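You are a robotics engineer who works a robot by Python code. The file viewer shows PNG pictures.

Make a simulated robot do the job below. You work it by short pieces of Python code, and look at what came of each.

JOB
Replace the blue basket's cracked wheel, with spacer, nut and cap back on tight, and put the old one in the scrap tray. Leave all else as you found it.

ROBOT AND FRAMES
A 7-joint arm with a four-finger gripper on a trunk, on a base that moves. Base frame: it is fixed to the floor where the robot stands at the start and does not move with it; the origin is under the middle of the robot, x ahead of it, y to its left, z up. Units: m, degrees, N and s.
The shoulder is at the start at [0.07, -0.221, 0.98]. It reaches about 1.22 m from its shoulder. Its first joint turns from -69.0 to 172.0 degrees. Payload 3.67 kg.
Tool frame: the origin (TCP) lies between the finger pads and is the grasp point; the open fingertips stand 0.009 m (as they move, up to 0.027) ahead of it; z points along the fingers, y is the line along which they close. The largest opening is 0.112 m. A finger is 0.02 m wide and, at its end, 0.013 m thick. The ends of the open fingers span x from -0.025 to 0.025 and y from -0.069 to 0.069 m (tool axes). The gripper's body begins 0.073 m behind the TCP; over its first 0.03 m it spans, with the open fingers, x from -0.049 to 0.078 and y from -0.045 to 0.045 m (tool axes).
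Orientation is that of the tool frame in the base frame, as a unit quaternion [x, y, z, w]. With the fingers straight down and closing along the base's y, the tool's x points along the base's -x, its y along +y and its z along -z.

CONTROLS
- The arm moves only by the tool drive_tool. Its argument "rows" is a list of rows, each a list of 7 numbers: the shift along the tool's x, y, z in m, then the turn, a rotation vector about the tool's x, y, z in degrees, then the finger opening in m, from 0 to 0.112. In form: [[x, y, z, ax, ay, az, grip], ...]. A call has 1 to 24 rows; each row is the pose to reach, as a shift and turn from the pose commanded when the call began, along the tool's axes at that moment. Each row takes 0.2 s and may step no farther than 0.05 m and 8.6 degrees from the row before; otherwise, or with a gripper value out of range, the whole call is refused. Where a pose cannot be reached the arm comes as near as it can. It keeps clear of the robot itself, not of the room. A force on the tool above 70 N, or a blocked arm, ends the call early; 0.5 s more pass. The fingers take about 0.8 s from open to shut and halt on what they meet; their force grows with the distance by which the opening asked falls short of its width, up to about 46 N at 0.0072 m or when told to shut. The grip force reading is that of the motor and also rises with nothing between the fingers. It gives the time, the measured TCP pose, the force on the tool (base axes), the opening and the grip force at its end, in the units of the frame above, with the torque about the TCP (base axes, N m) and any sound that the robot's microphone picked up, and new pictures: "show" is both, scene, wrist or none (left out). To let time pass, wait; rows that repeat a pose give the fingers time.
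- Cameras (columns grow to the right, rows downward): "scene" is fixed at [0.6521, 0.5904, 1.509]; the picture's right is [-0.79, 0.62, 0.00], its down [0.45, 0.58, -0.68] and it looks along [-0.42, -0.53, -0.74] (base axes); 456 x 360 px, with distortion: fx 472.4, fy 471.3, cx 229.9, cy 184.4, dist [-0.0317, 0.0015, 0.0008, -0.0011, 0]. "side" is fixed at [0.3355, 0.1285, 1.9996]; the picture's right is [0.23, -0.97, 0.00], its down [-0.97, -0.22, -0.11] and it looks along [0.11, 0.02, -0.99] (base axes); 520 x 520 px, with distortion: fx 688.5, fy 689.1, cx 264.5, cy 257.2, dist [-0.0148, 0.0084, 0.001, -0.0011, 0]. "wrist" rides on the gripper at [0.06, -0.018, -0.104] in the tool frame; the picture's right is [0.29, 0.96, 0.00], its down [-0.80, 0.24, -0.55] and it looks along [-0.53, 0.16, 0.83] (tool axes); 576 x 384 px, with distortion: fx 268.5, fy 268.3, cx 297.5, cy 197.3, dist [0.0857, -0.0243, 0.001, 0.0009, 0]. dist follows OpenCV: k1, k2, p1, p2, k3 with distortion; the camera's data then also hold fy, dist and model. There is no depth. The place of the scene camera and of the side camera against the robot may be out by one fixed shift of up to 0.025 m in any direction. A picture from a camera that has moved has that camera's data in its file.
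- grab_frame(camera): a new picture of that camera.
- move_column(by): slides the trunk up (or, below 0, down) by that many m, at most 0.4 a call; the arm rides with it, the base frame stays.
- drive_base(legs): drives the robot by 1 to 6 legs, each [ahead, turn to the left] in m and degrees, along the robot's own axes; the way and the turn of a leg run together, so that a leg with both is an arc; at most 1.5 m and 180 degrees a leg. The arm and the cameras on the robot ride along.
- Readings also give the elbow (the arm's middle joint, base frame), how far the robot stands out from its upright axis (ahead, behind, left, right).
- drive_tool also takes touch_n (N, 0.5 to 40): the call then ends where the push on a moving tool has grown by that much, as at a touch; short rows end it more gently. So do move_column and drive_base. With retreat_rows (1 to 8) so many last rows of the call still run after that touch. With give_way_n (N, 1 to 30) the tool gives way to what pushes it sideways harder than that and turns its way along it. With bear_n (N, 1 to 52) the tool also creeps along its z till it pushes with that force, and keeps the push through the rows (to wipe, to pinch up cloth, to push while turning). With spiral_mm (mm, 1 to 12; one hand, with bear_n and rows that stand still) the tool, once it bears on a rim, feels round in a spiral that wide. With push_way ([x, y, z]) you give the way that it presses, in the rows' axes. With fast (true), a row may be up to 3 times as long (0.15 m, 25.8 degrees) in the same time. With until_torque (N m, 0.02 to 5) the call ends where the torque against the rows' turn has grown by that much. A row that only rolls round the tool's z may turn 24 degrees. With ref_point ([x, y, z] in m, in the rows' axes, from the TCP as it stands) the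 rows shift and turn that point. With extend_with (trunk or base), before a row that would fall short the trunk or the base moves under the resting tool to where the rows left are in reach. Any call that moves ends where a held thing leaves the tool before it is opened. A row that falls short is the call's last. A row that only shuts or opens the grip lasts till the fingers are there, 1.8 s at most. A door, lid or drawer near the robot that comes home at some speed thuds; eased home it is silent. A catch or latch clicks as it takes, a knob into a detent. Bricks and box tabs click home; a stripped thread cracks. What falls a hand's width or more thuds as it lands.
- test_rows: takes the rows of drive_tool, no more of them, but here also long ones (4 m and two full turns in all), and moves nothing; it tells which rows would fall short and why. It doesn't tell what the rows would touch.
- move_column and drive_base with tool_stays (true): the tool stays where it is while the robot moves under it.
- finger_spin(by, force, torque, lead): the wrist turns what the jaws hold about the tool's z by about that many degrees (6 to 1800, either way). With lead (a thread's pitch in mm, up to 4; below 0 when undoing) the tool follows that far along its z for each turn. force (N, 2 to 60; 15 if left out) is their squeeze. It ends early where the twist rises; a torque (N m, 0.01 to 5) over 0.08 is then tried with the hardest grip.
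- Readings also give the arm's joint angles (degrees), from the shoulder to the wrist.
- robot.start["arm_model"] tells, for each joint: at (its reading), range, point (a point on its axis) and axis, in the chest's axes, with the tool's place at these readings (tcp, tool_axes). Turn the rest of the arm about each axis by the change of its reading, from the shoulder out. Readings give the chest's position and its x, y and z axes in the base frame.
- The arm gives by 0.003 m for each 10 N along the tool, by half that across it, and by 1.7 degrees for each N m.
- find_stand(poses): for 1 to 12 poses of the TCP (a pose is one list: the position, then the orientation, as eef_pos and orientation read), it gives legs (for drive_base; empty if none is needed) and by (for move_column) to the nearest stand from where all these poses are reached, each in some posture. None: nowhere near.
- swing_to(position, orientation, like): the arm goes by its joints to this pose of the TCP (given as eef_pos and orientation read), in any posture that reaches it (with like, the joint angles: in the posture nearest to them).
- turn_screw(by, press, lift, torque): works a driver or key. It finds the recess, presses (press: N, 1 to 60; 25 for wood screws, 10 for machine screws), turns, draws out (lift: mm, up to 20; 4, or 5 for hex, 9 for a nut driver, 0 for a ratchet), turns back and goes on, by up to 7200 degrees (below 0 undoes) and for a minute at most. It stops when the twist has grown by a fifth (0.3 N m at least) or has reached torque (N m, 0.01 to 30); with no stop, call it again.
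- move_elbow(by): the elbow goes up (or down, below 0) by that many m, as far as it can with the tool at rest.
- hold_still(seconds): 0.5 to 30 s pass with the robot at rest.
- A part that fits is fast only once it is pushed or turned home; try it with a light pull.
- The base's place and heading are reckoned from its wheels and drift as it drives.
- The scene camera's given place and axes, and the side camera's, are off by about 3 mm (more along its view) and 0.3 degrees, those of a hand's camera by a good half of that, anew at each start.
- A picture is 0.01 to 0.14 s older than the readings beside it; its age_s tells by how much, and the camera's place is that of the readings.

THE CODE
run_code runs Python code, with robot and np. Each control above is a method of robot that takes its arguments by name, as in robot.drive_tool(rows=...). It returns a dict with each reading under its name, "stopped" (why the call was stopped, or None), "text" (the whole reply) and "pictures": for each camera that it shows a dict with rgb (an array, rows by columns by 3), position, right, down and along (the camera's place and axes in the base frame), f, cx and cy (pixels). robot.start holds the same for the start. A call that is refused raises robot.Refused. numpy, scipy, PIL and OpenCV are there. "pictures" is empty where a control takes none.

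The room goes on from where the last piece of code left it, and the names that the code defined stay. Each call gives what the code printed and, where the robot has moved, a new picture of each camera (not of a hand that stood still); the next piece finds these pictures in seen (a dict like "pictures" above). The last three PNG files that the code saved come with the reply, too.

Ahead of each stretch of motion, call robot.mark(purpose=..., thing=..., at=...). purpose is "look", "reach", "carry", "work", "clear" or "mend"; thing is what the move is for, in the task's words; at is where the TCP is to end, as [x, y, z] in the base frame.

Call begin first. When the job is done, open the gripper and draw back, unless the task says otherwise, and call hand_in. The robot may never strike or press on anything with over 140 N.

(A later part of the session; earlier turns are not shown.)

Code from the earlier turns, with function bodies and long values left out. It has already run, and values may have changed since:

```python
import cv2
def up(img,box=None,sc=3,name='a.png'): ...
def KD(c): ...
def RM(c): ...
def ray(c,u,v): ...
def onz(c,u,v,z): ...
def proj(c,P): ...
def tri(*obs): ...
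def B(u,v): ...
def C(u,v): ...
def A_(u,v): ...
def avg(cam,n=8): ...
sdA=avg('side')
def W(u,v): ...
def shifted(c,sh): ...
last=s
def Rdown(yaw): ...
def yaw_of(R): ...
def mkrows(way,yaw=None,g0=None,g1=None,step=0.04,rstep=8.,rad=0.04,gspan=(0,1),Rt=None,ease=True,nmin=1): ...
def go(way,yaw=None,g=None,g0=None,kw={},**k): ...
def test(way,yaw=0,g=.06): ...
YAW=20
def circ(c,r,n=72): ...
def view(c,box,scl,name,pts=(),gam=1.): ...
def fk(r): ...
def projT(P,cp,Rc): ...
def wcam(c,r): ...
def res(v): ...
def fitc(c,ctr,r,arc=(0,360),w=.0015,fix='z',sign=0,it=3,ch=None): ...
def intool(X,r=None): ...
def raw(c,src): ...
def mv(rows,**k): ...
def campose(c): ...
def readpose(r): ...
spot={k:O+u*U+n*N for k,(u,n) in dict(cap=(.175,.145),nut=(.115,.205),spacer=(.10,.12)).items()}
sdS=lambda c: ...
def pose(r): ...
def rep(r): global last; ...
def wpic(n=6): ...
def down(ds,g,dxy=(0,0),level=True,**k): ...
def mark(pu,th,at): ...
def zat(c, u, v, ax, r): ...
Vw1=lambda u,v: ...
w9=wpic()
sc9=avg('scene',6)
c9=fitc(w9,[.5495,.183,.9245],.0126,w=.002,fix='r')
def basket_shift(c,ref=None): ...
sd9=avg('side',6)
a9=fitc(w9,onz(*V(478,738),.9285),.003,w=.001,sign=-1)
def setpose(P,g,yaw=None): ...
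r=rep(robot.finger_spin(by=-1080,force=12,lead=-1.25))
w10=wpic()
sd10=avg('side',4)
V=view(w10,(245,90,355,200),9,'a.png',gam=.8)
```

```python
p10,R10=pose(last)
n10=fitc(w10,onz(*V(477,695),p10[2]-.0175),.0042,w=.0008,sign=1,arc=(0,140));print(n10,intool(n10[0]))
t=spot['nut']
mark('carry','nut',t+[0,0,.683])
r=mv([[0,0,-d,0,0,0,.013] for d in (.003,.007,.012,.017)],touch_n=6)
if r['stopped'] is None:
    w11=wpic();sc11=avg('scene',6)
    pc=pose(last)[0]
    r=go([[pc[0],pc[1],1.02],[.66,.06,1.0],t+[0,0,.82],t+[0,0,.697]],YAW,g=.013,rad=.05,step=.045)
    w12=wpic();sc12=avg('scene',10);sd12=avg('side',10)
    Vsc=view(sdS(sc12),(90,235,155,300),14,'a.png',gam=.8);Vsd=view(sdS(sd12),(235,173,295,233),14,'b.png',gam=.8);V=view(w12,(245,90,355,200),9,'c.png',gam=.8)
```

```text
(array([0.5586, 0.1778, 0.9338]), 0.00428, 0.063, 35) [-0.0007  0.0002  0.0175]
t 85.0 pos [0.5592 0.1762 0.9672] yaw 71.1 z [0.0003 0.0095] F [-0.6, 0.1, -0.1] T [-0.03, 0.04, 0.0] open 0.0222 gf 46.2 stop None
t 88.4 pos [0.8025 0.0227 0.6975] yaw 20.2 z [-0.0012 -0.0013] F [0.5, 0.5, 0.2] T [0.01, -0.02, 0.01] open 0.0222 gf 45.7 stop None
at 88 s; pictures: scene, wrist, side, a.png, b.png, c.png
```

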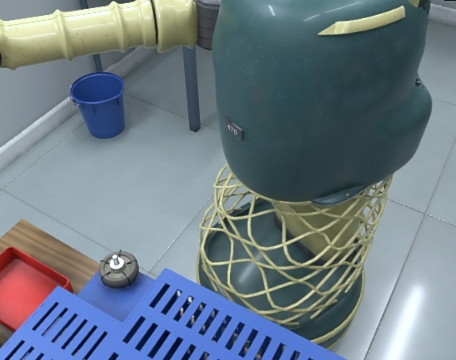

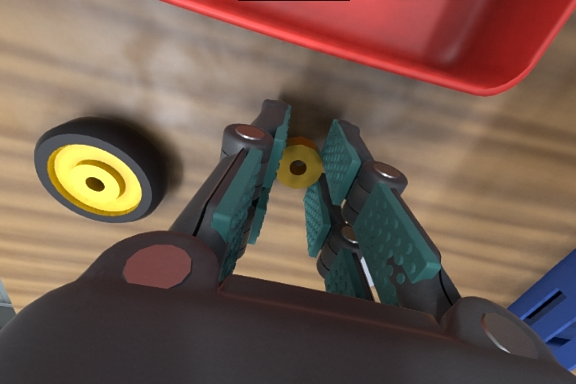

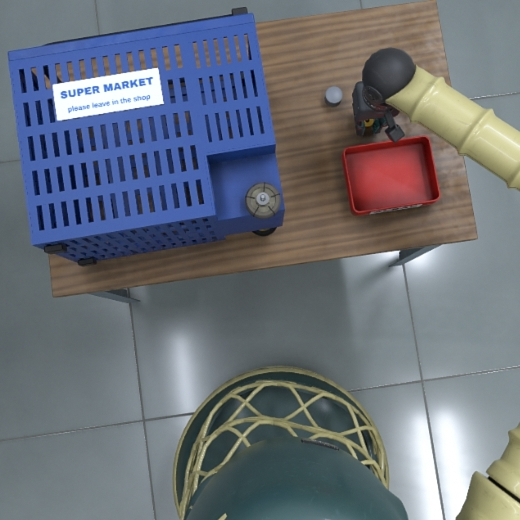

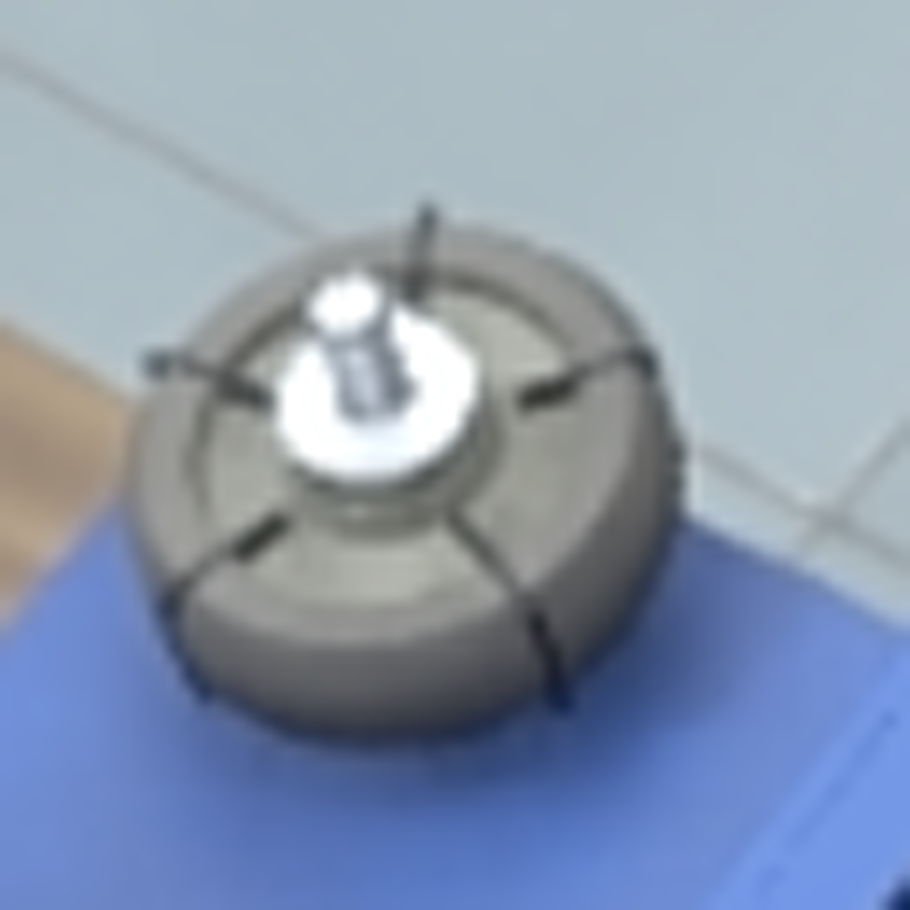

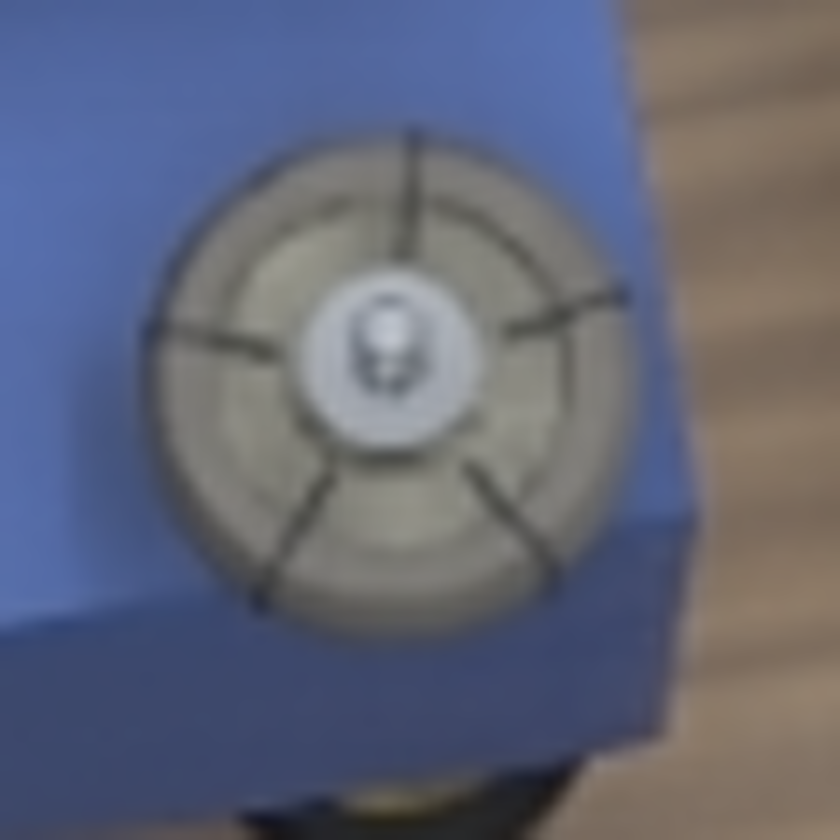

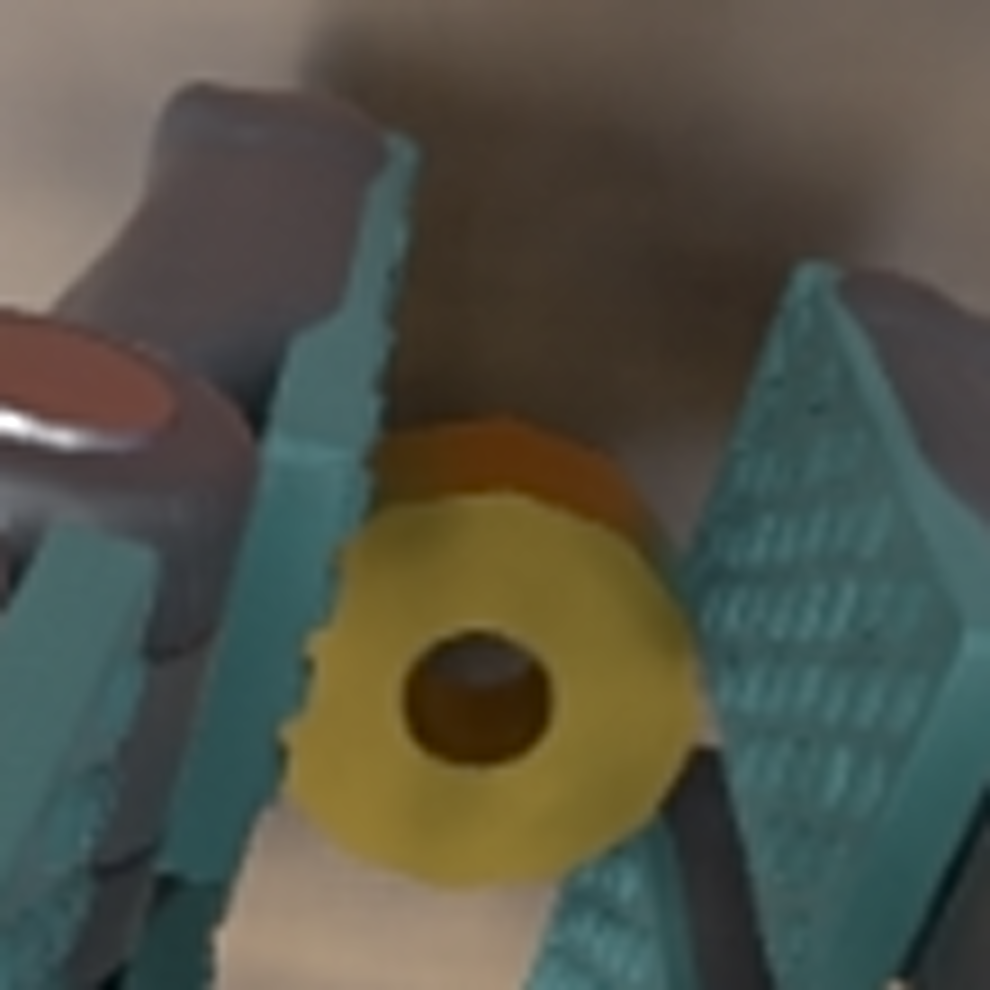

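```python
r=down([.005,.009,.012,.014,.016,.018,.02],.013,touch_n=3)
w13=wpic();nutPark=pose(last)[0].copy()
n13=fitc(w13,onz(w13,*V(477,698)[1:],nutPark[2]-.0175),.0042,w=.0008,sign=1);print(n13,intool(n13[0]))
print('spacer top',tri(Vsc(377,393),Vsd(391,356)),'axle top',tri(Vsc(348,303),Vsd(387,325)))
print(fitc(sdS(sd12),[.559,.177,.912],.010,w=.002))
AX=np.array([.5591,.1778,0])
if r['stopped']:
    mark('clear','nut',nutPark)
    mv([[0,0,0,0,0,0,.034]]);w14=wpic()
    mark('reach','spacer',AX+[0,0,.933])
    r=go([nutPark+[0,0,.14],[.66,.06,1.0],AX+[0,0,1.02],AX+[0,0,.962]],YAW,g=.034,rad=.05,step=.045)
    w15=wpic()
    print(fitc(w15,AX+[0,0,.912],.010,w=.003))
    V=view(w15,(245,70,355,180),9,'a.png',gam=.8)
```

```text
t 89.8 pos [0.8015 0.023  0.6867] yaw 20.1 z [-0.0012 -0.0003] F [0.1, 1.1, 1.0] T [0.06, -0.03, 0.0] open 0.0222 gf 45.4 stop stopped in row 5: the force on the tool changed by as much as was asked; the commanded pose now lies on the row's line, as far along as the tool got
    {'stopped in row 5': "the force on the tool changed by as much as was asked; the commanded pose now lies on the row's line, as far along as the tool got"}
(array([0.8021, 0.0234, 0.6692]), 0.00427, 0.056, 90) [-0.0008  0.0002  0.0175]
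spacer top (array([0.5595, 0.1765, 0.9117]), [0.0002, 0.0002]) axle top (array([0.5596, 0.1769, 0.9291]), [0.0003, 0.0003])
(array([0.5589, 0.1766, 0.912 ]), 0.01008, 0.069, 90)
t 90.4 pos [0.8012 0.0231 0.6869] yaw 20.2 z [-0.0011  0.0002] F [-0.3, 1.4, 0.7] T [0.04, -0.01, 0.01] open 0.0344 gf 0.1 stop None
    {'mean force': [-0.38, 0.39, 1.21]}
t 93.9 pos [0.5591 0.1773 0.9622] yaw 20.2 z [-0.0015 -0.0018] F [-0.1, 0.5, 0.6] T [0.01, 0.0, 0.02] open 0.0344 gf 0.0 stop None
(array([0.5587, 0.1765, 0.912 ]), 0.01022, 0.074, 89)
at 94 s; pictures: scene, wrist, side, a.png
```

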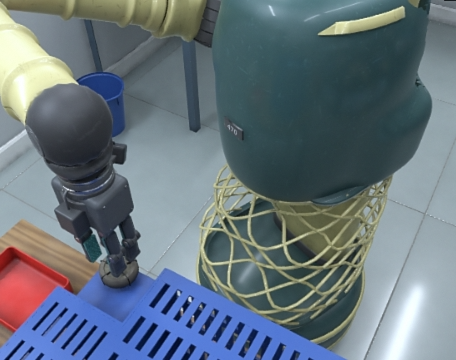

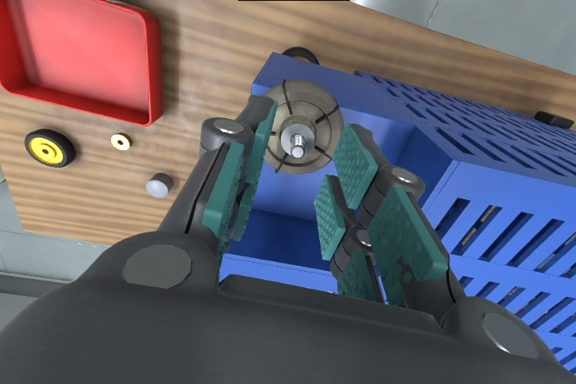

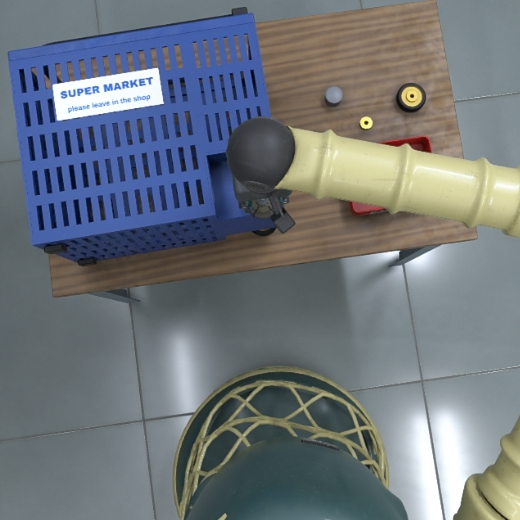

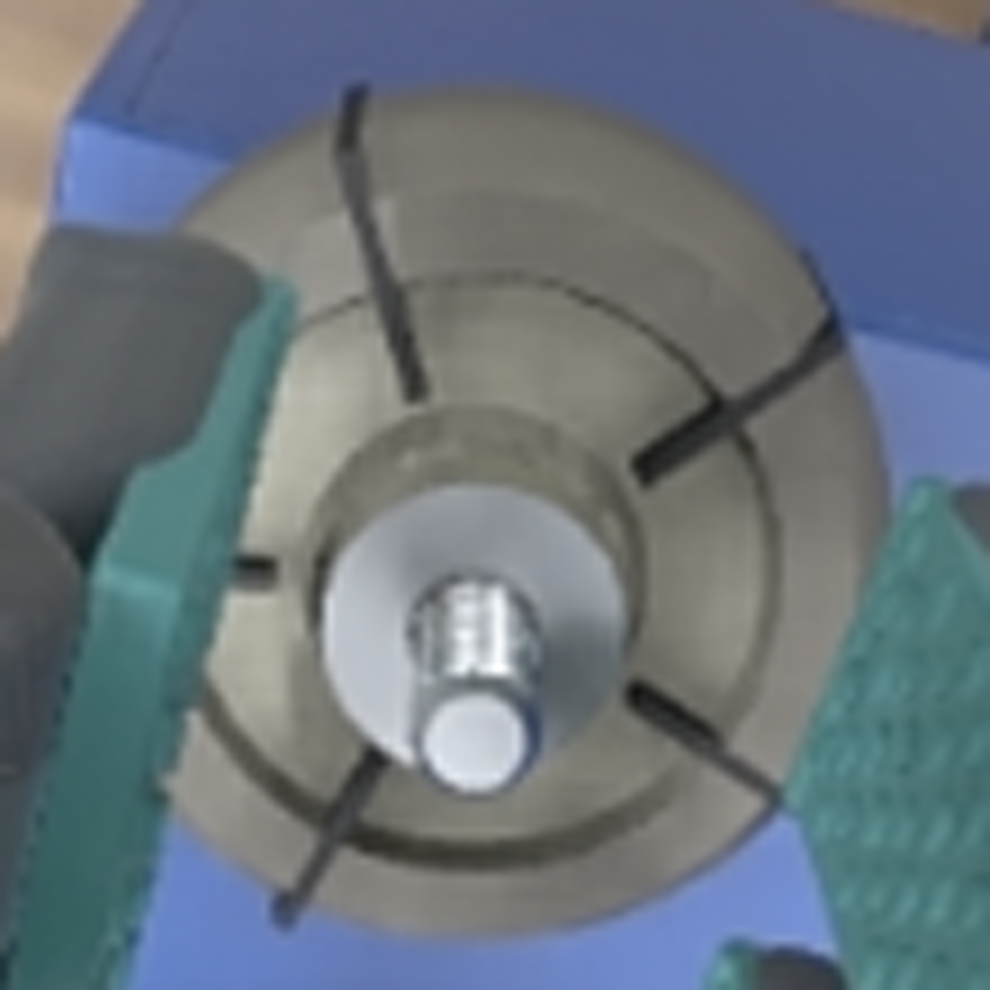

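```python
ax=np.array([.5587,.1765,0])
print('spacer bottom',zat(*V(475,445),ax,.010),'hub base',zat(*V(475,403),ax,.012),'ring',zat(*V(475,275),ax,.0212))
for z in (.928,.929,.930): print(fitc(w15,onz(*V(476,742),z),.003,w=.0008,sign=-1))
print('bore',fitc(w15,ax+[0,0,.912],.0046,w=.0006,sign=1,arc=(110,290)))
r=go([ax+[0,0,.945]],YAW,g=.030,step=.012)
p_=pose(last)[0]
r=down(np.linspace(0,p_[2]-.9335,4)[1:],.030,dxy=(ax-p_)[:2],touch_n=3)
w16=wpic()
c16=fitc(w16,ax+[0,0,.912],.010,w=.002);print(c16,intool(c16[0]))
V=view(w16,(245,90,355,200),9,'a.png',gam=.8)
view(w13,(245,90,355,200),6,'b.png',gam=.6);view(w14,(245,90,355,200),6,'c.png',gam=.6)
```

```text
spacer bottom 0.9033064213961021 hub base 0.900632060613644 ring 0.9043380155511227
(array([0.5591, 0.177 , 0.928 ]), 0.0031, 0.047, 90)
(array([0.5587, 0.1767, 0.929 ]), 0.00308, 0.047, 90)
(array([0.5583, 0.1764, 0.93  ]), 0.00305, 0.047, 90)
bore (array([0.5585, 0.1764, 0.912 ]), 0.00447, 0.065, 42)
t 94.6 pos [0.5599 0.1769 0.9443] yaw 19.7 z [0.0044 0.0046] F [0.3, 0.1, 0.5] T [0.01, 0.0, 0.01] open 0.0301 gf 0.0 stop None
t 96.0 pos [0.5592 0.1775 0.9352] yaw 19.8 z [-0.0036 -0.0012] F [0.4, -0.2, 0.1] T [-0.03, 0.01, 0.0] open 0.0301 gf 0.1 stop stopped in row 3: the force on the tool changed by as much as was asked; the commanded pose now lies on the row's line, as far along as the tool got
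    {'stopped in row 3': "the force on the tool changed by as much as was asked; the commanded pose now lies on the row's line, as far along as the tool got"}
(array([0.5597, 0.1778, 0.912 ]), 0.01023, 0.055, 85) [-0.0006  0.0001  0.0232]
at 96 s; pictures: scene, wrist, side, a.png, b.png, c.png
```

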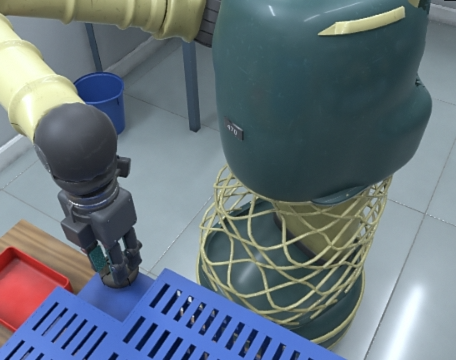

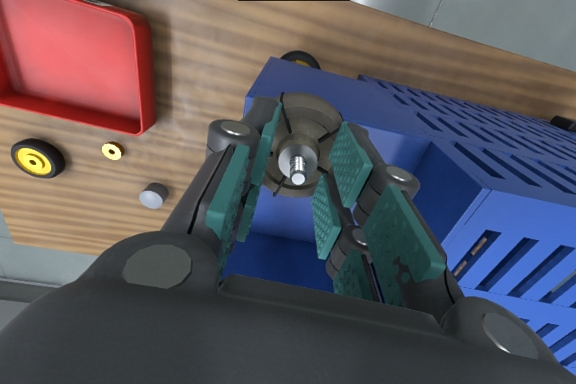

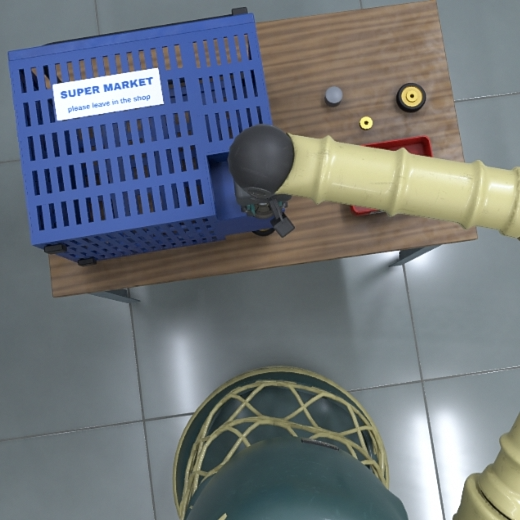

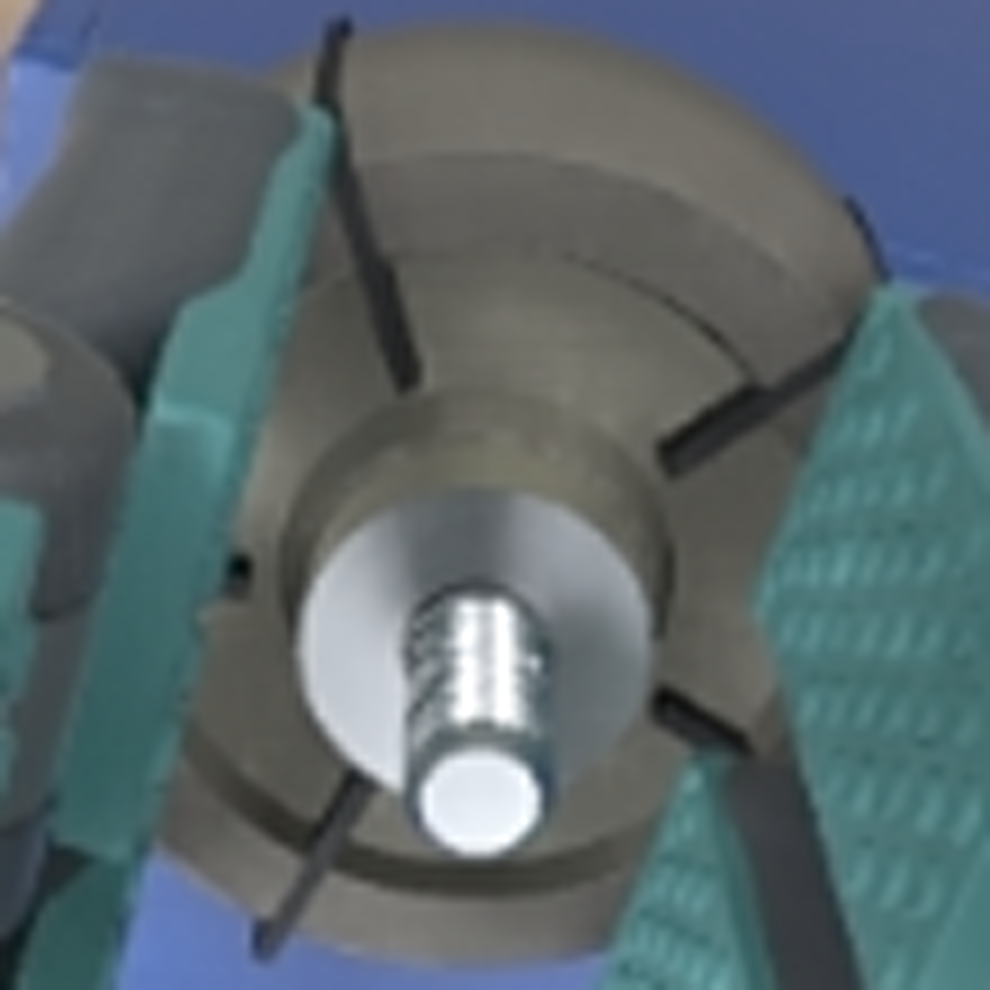

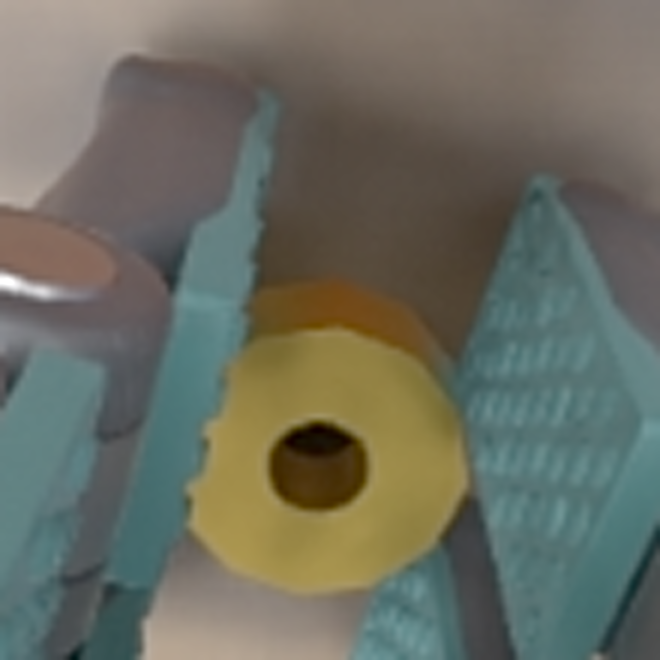

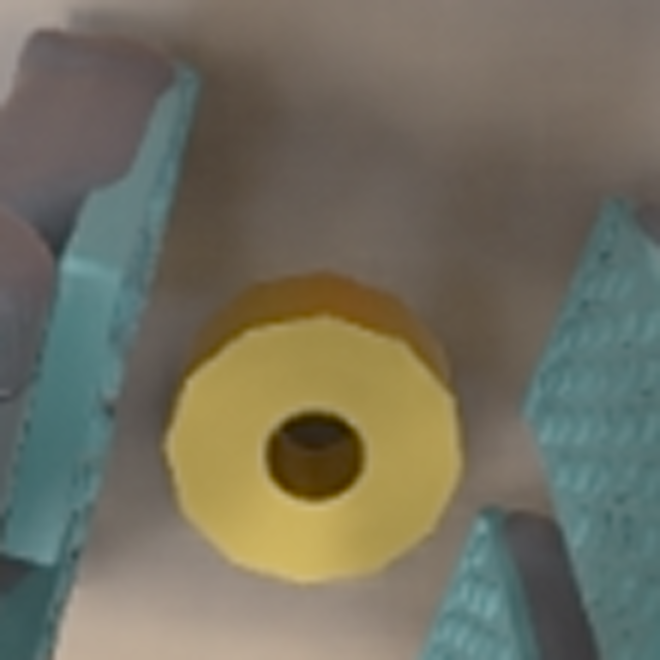

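```python
r=mv([[.0003,0,-.0015,0,0,0,.026],[.0003,0,-.0015,0,0,0,.012]])
w17=wpic();spGrip=pose(last)[0].copy()
V=view(w17,(245,90,355,200),9,'a.png',gam=.8)
c17=fitc(w17,spGrip+[0,0,-.022],.010,w=.002);print(c17,intool(c17[0]))
t=spot['spacer']
if .014<r['opening']<.0205:
    mark('carry','spacer',t+[0,0,.688])
    r=mv([[0,0,-d,0,0,0,.012] for d in (.003,.008,.013,.018,.023,.028)],touch_n=6)
    w18=wpic();view(w18,(245,90,355,200),9,'b.png',gam=.8)
```

```text
t 97.0 pos [0.5575 0.1768 0.9372] yaw 19.6 z [-0.0029  0.0001] F [0.0, -0.7, 0.7] T [0.0, -0.02, 0.02] open 0.016 gf 17.9 stop None
(array([0.5576, 0.1768, 0.9152]), 0.01014, 0.129, 67) [-0.0001 -0.0001  0.022 ]
t 98.6 pos [0.5592 0.1767 0.9634] yaw 19.7 z [-0.0021  0.0012] F [0.1, 0.4, 0.6] T [0.0, 0.05, -0.02] open 0.016 gf 17.7 stop None
at 99 s; pictures: scene, wrist, side, a.png, b.png
```

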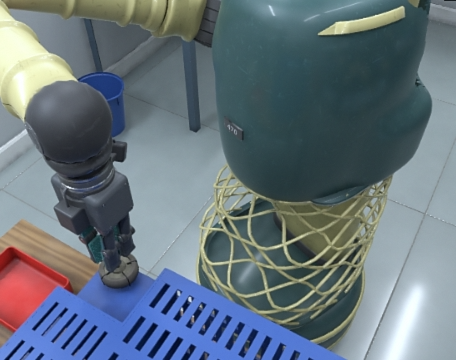

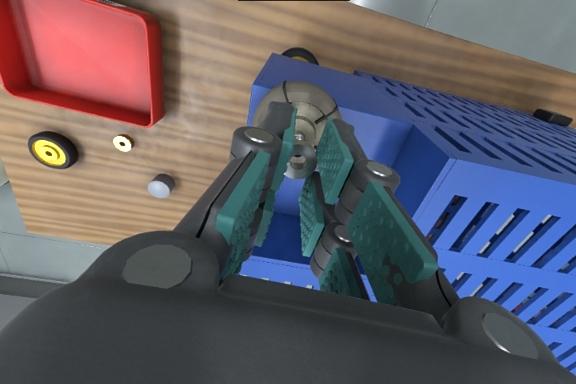

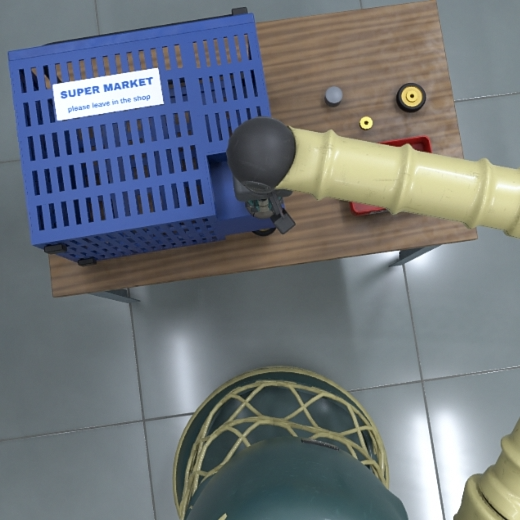

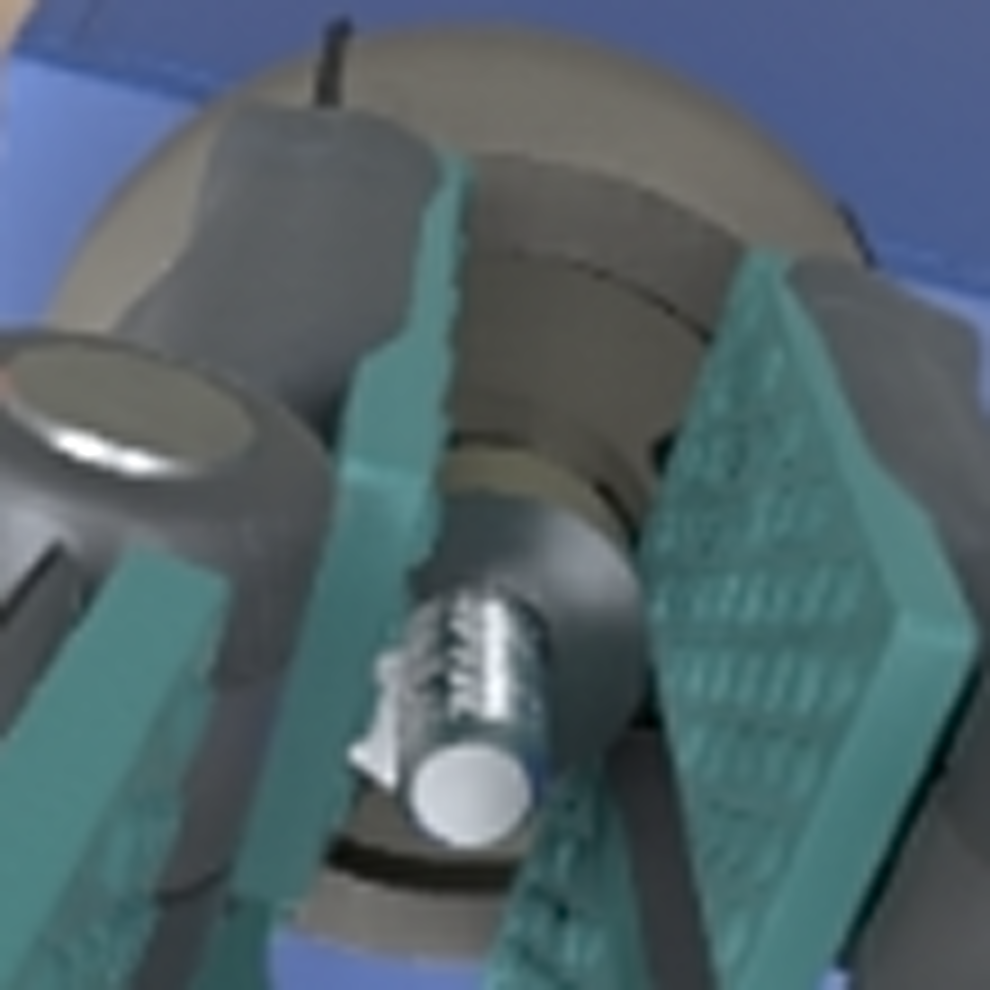

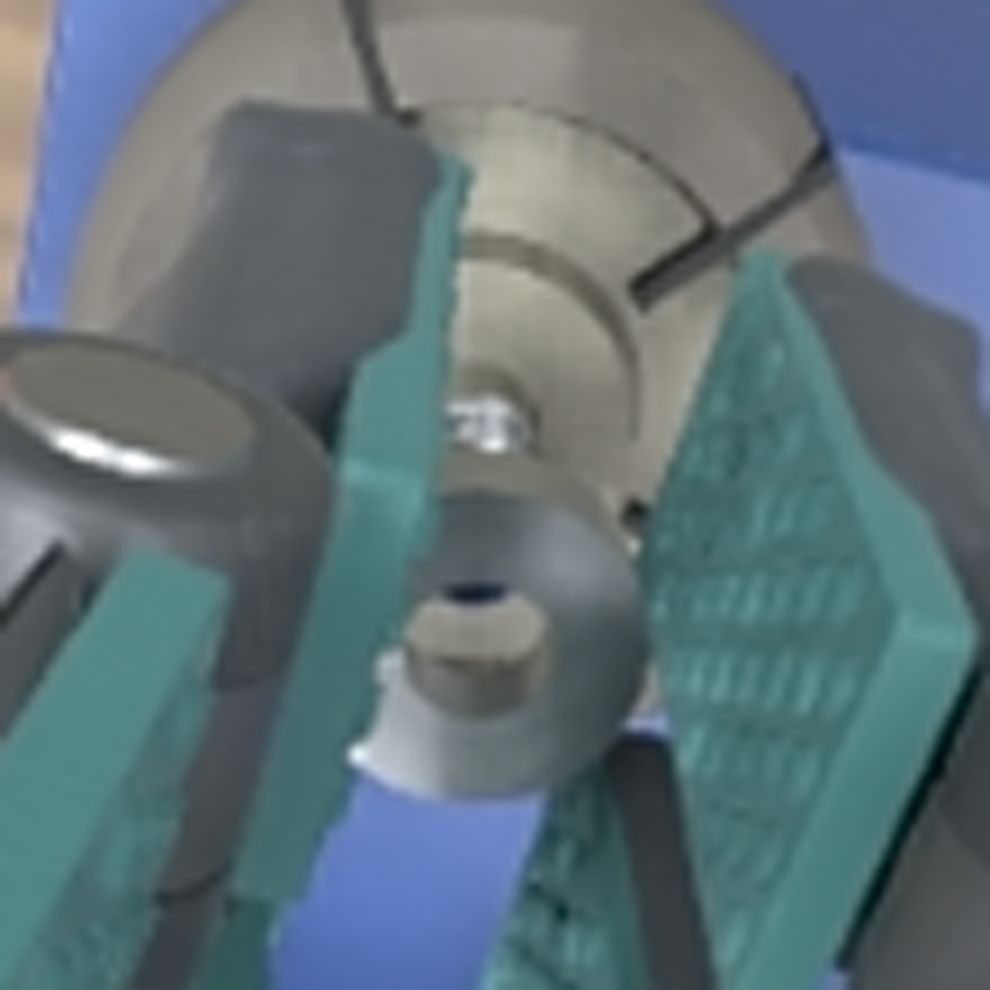

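```python
pc=pose(last)[0];t=spot['spacer']
r=go([[pc[0],pc[1],1.015],[.65,.07,1.0],t+[0,0,.84],t+[0,0,.699]],YAW,g=.012,rad=.05,step=.045)
r=down([.004,.007,.009,.0105,.012,.0135,.015,.0165],.012,touch_n=3)
w19=wpic();spPark=pose(last)[0].copy()
V=view(w19,(245,90,355,200),7,'a.png',gam=.6)
sc19=avg('scene',10);sd19=avg('side',10);basket_shift(sd19)
Vsc=view(sdS(sc19),(90,235,155,300),14,'b.png',gam=.8);Vsd=view(sdS(sd19),(235,173,295,233),14,'c.png',gam=.8)
```

```text
t 101.7 pos [0.7595 0.0968 0.6989] yaw 19.6 z [-0.0023  0.0003] F [-0.1, 0.0, 0.5] T [-0.03, -0.04, -0.02] open 0.016 gf 18.1 stop None
t 103.7 pos [0.7589 0.0969 0.6866] yaw 20.1 z [ 0.0034 -0.0044] F [-0.1, 0.4, 0.4] T [0.0, -0.04, 0.0] open 0.016 gf 17.8 stop stopped in row 8: the force on the tool changed by as much as was asked; the commanded pose now lies on the row's line, as far along as the tool got
    {'stopped in row 8': "the force on the tool changed by as much as was asked; the commanded pose now lies on the row's line, as far along as the tool got"}
cc 0.996 rot 1.54 shift axle,centre,corners mm [array([10.4, -5.1]), array([ 4.9, -3.5]), array([-1.6, -1.6]), array([ 1.1, -9.2]), array([8.9, 2.5])]
at 104 s; pictures: scene, wrist, side, a.png, b.png, c.png
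```

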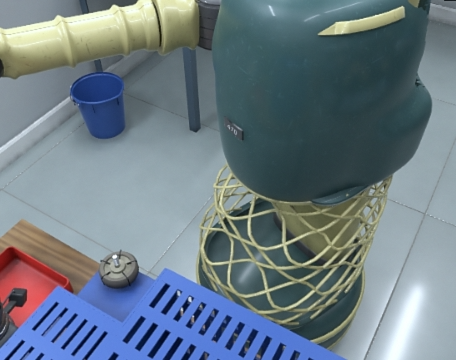

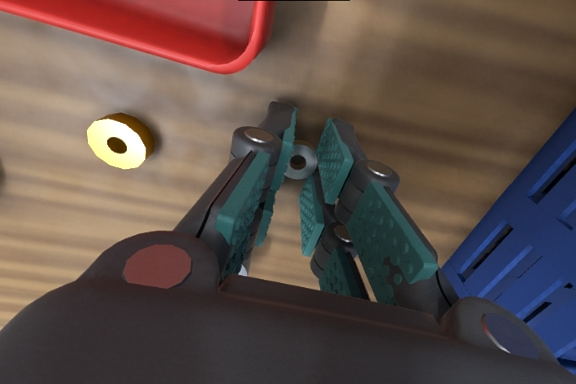

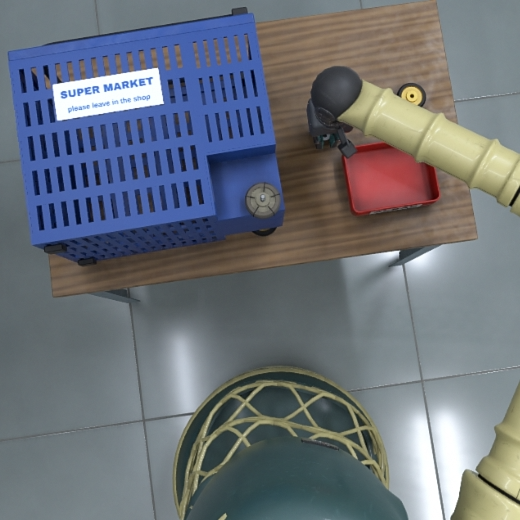

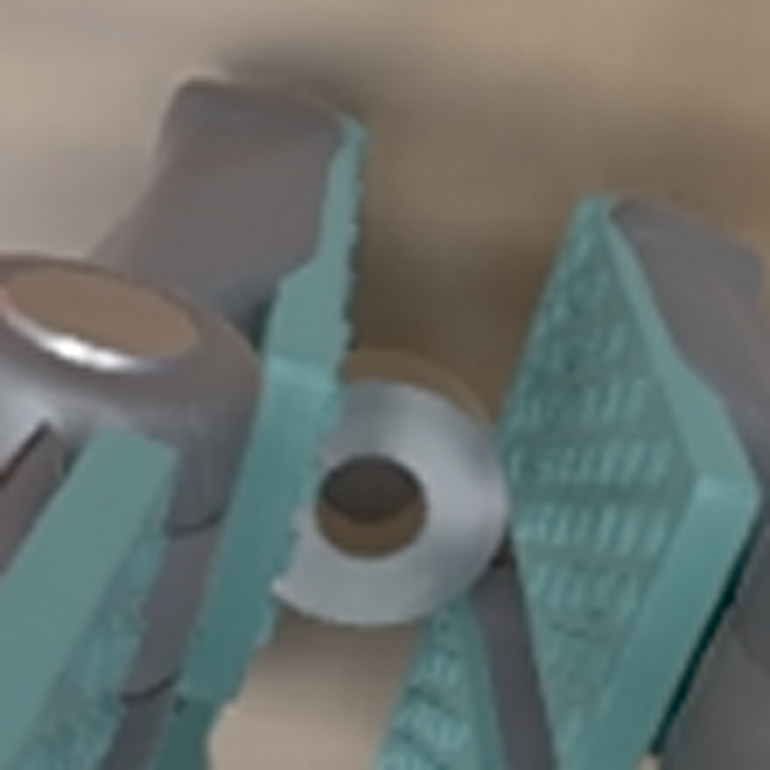

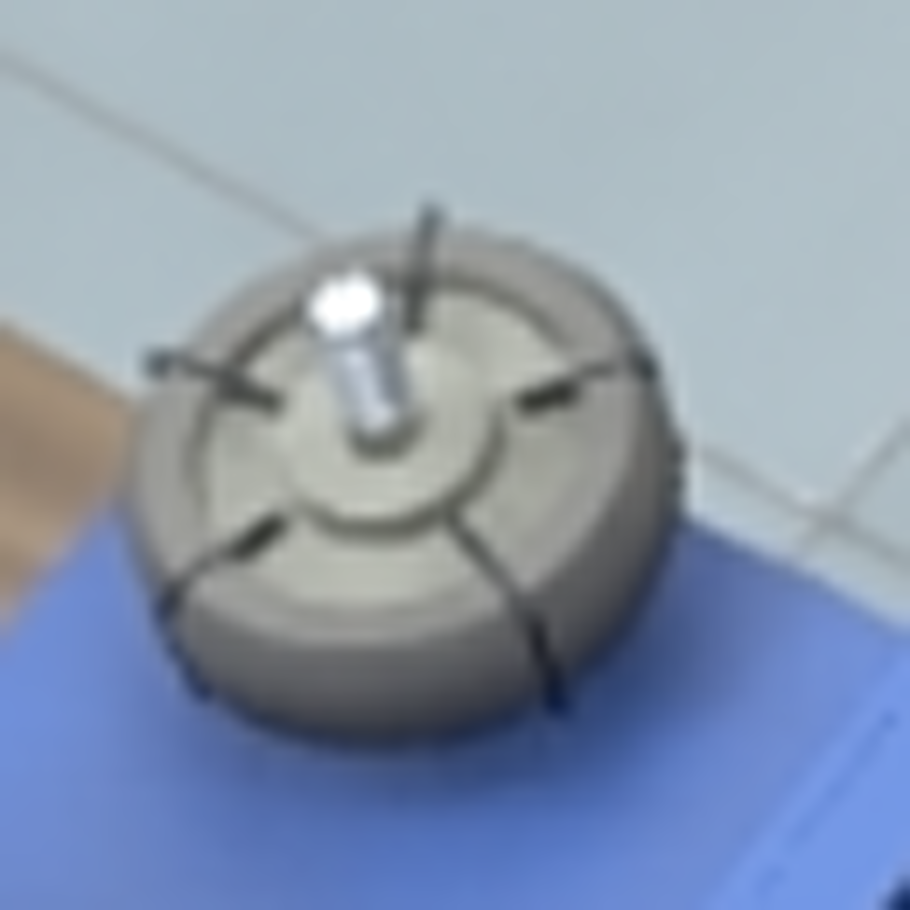

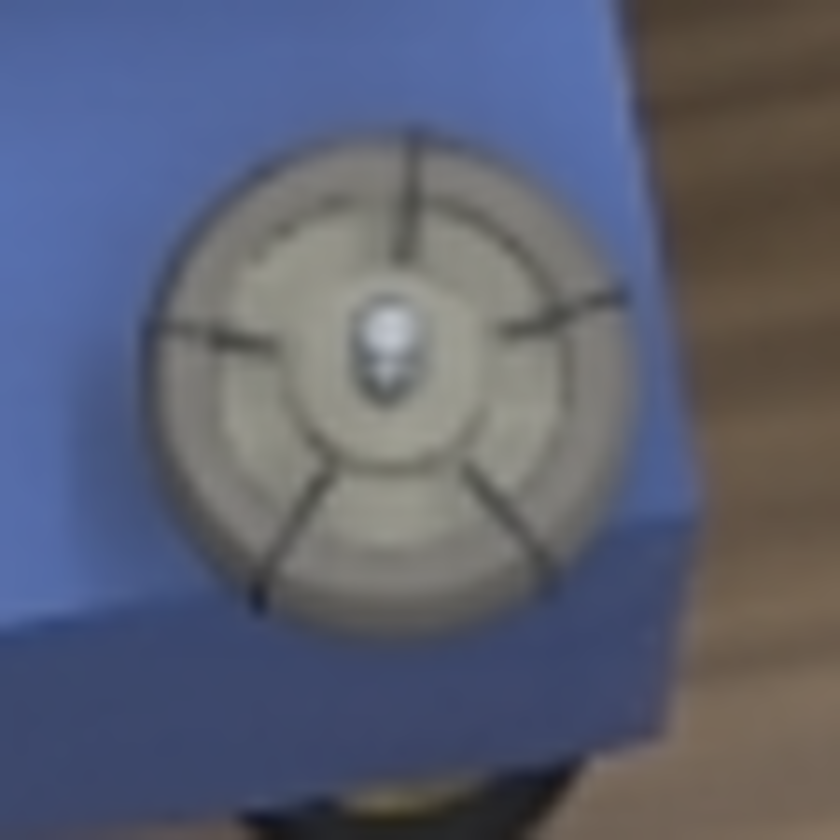

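```python
mark('clear','spacer',spPark)
mv([[0,0,0,0,0,0,.029]]);w20=wpic()
AX=np.array([.5582,.1767,0])
mark('reach','cracked wheel',AX+[0,0,.914])
r=go([spPark+[0,0,.16],[.65,.07,1.0],AX+[0,0,1.02],AX+[0,0,.918]],YAW,g=.074,g0=.029,gspan=(.2,.6),rad=.05,step=.04)
w21=wpic()
c21=fitc(w21,AX+[0,0,.932],.003,w=.002,sign=-1);print(c21,intool(c21[0]))
V=view(w21,(200,90,400,270),5,'a.png',[circ(AX+[0,0,.907],.0208),circ(AX+[0,0,.932],.003)],gam=.8);view(w20,(245,90,355,200),7,'b.png',gam=.6)
```

```text
t 104.6 pos [0.7583 0.0971 0.6868] yaw 20.1 z [ 0.0026 -0.0039] F [0.9, 0.4, 0.7] T [0.0, 0.01, -0.04] open 0.0294 gf 0.0 stop None
    {'mean force': [0.06, -0.06, 0.82]}
t 108.3 pos [0.5602 0.1768 0.9173] yaw 19.9 z [ 0.0023 -0.0039] F [0.5, 0.4, 0.6] T [0.02, -0.01, 0.0] open 0.0746 gf 0.1 stop None
(array([0.5584, 0.1765, 0.932 ]), 0.00297, 0.043, 90) [ 0.0018  0.0002 -0.0147]
at 108 s; pictures: scene, wrist, side, a.png, b.png
```

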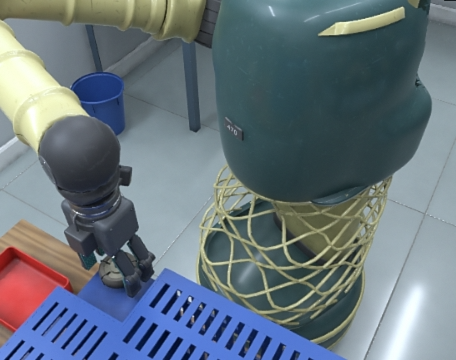

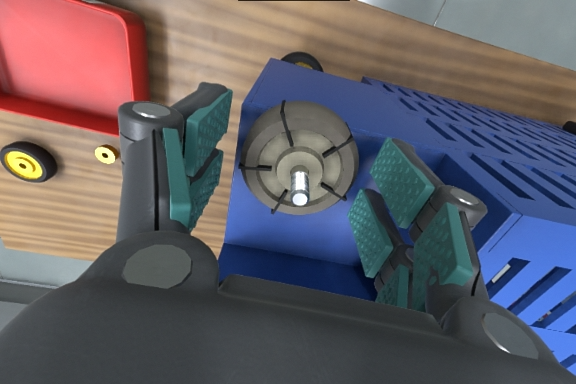

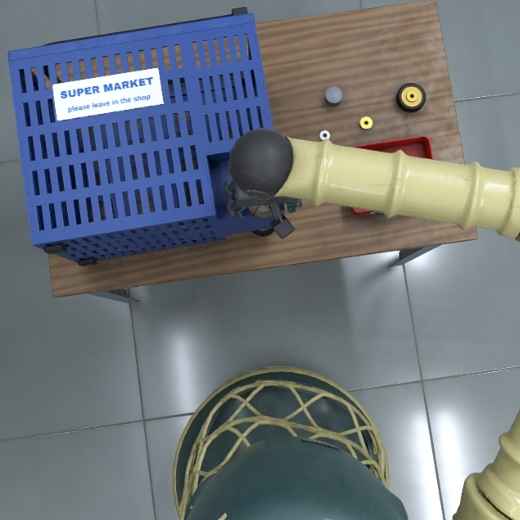

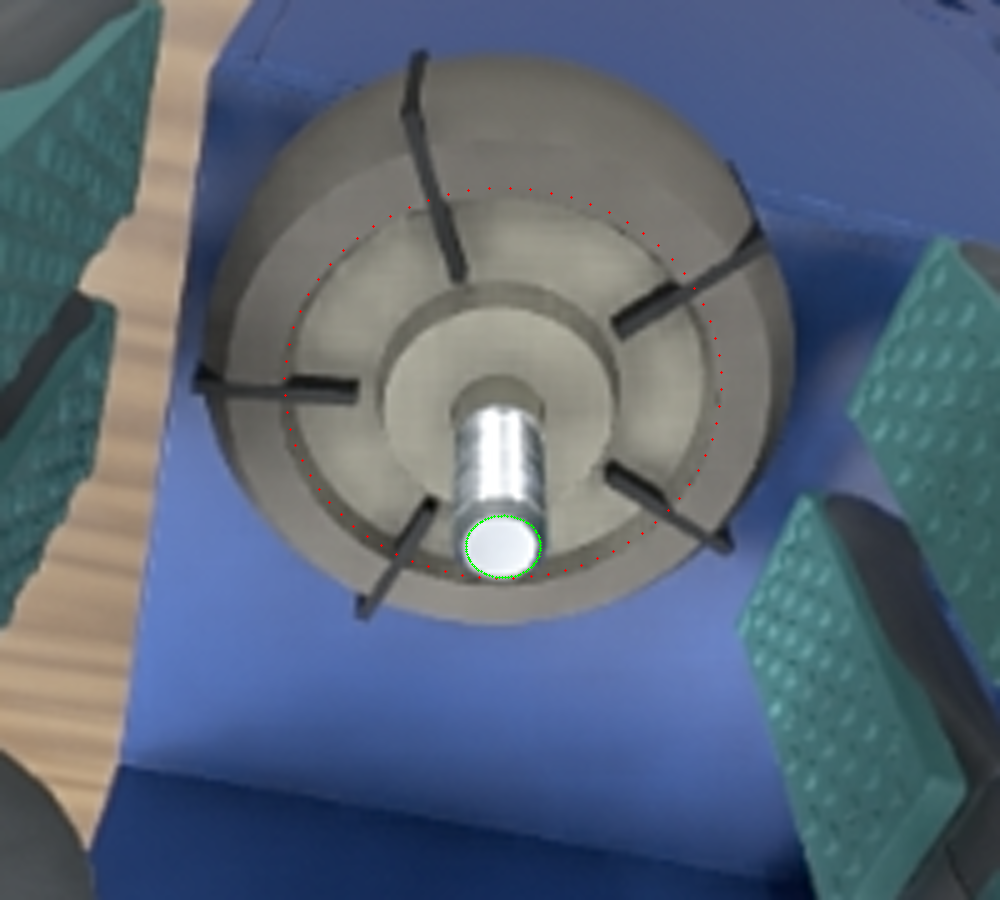

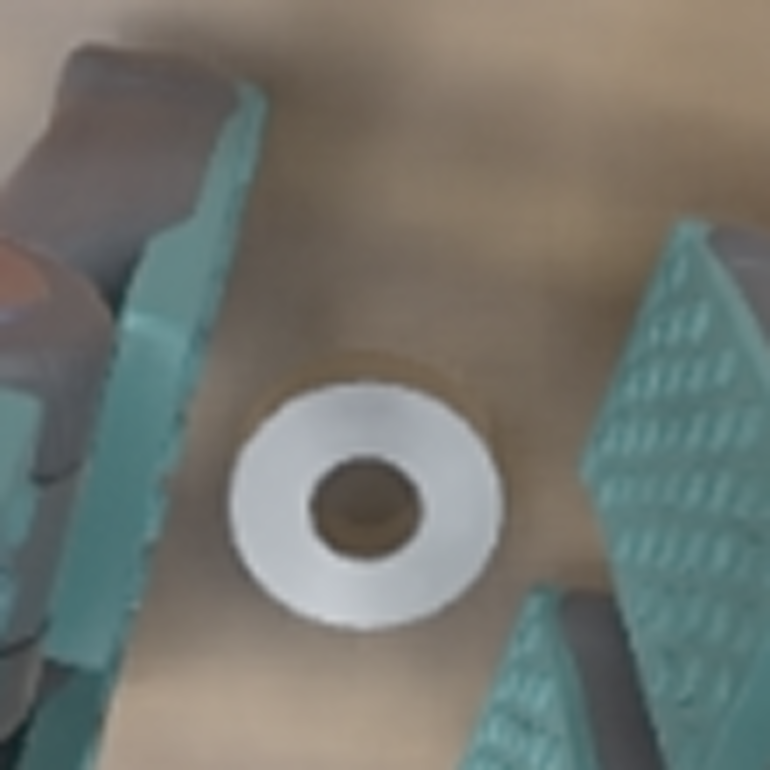

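```python
for z in (.907,.909):
    print(fitc(w21,onz(*V(498,408),z),.011,w=.0008,sign=-1,arc=(100,290)),fitc(w21,onz(*V(498,410),z),.0044,w=.0006,sign=1,arc=(130,270)))
print(fitc(w21,AX+[0,0,.931],.003,w=.001,sign=-1))
p,R=pose(last);rv=(R.inv()*Rdown(YAW)).as_rotvec(degrees=True)
r=mv([[.0014,.0002,.003,*rv*.7,.066],[.0014,.0002,.003,*rv*.7,.046]])
w22=wpic();whGrip=pose(last)[0].copy();view(w22,(200,90,400,270),5,'a.png',gam=.8)
tray=np.array([.7025,-.044,0])
mark('carry','cracked wheel',tray+[0,0,.692])
r=mv([[0,0,-d,0,0,0,.046] for d in np.r_[.003,np.arange(.008,.059,.005)]],touch_n=8)
w23=wpic();view(w23,(200,60,400,240),5,'b.png',gam=.8);sc23=avg('scene',6);view(sc23,(60,200,180,320),8,'c.png',gam=.8)
```

```text
(array([0.5596, 0.1772, 0.907 ]), 0.01104, 0.03, 47) (array([0.5598, 0.1774, 0.907 ]), 0.00459, 0.034, 35)
(array([0.5587, 0.1765, 0.909 ]), 0.01085, 0.034, 47) (array([0.5589, 0.1768, 0.909 ]), 0.00451, 0.033, 35)
(array([0.5589, 0.1769, 0.931 ]), 0.00301, 0.035, 90)
t 108.9 pos [0.5576 0.1768 0.916 ] yaw 19.9 z [-0.0057  0.0047] F [-0.9, 0.5, 1.6] T [-0.01, -0.06, 0.01] open 0.0561 gf 37.6 stop None
t 111.7 pos [0.559  0.176  0.9726] yaw 19.9 z [-0.0064  0.004 ] F [-0.2, 0.1, -1.5] T [0.01, -0.03, -0.02] open 0.0561 gf 37.4 stop None
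at 112 s; pictures: scene, wrist, side, a.png, b.png, c.png
```

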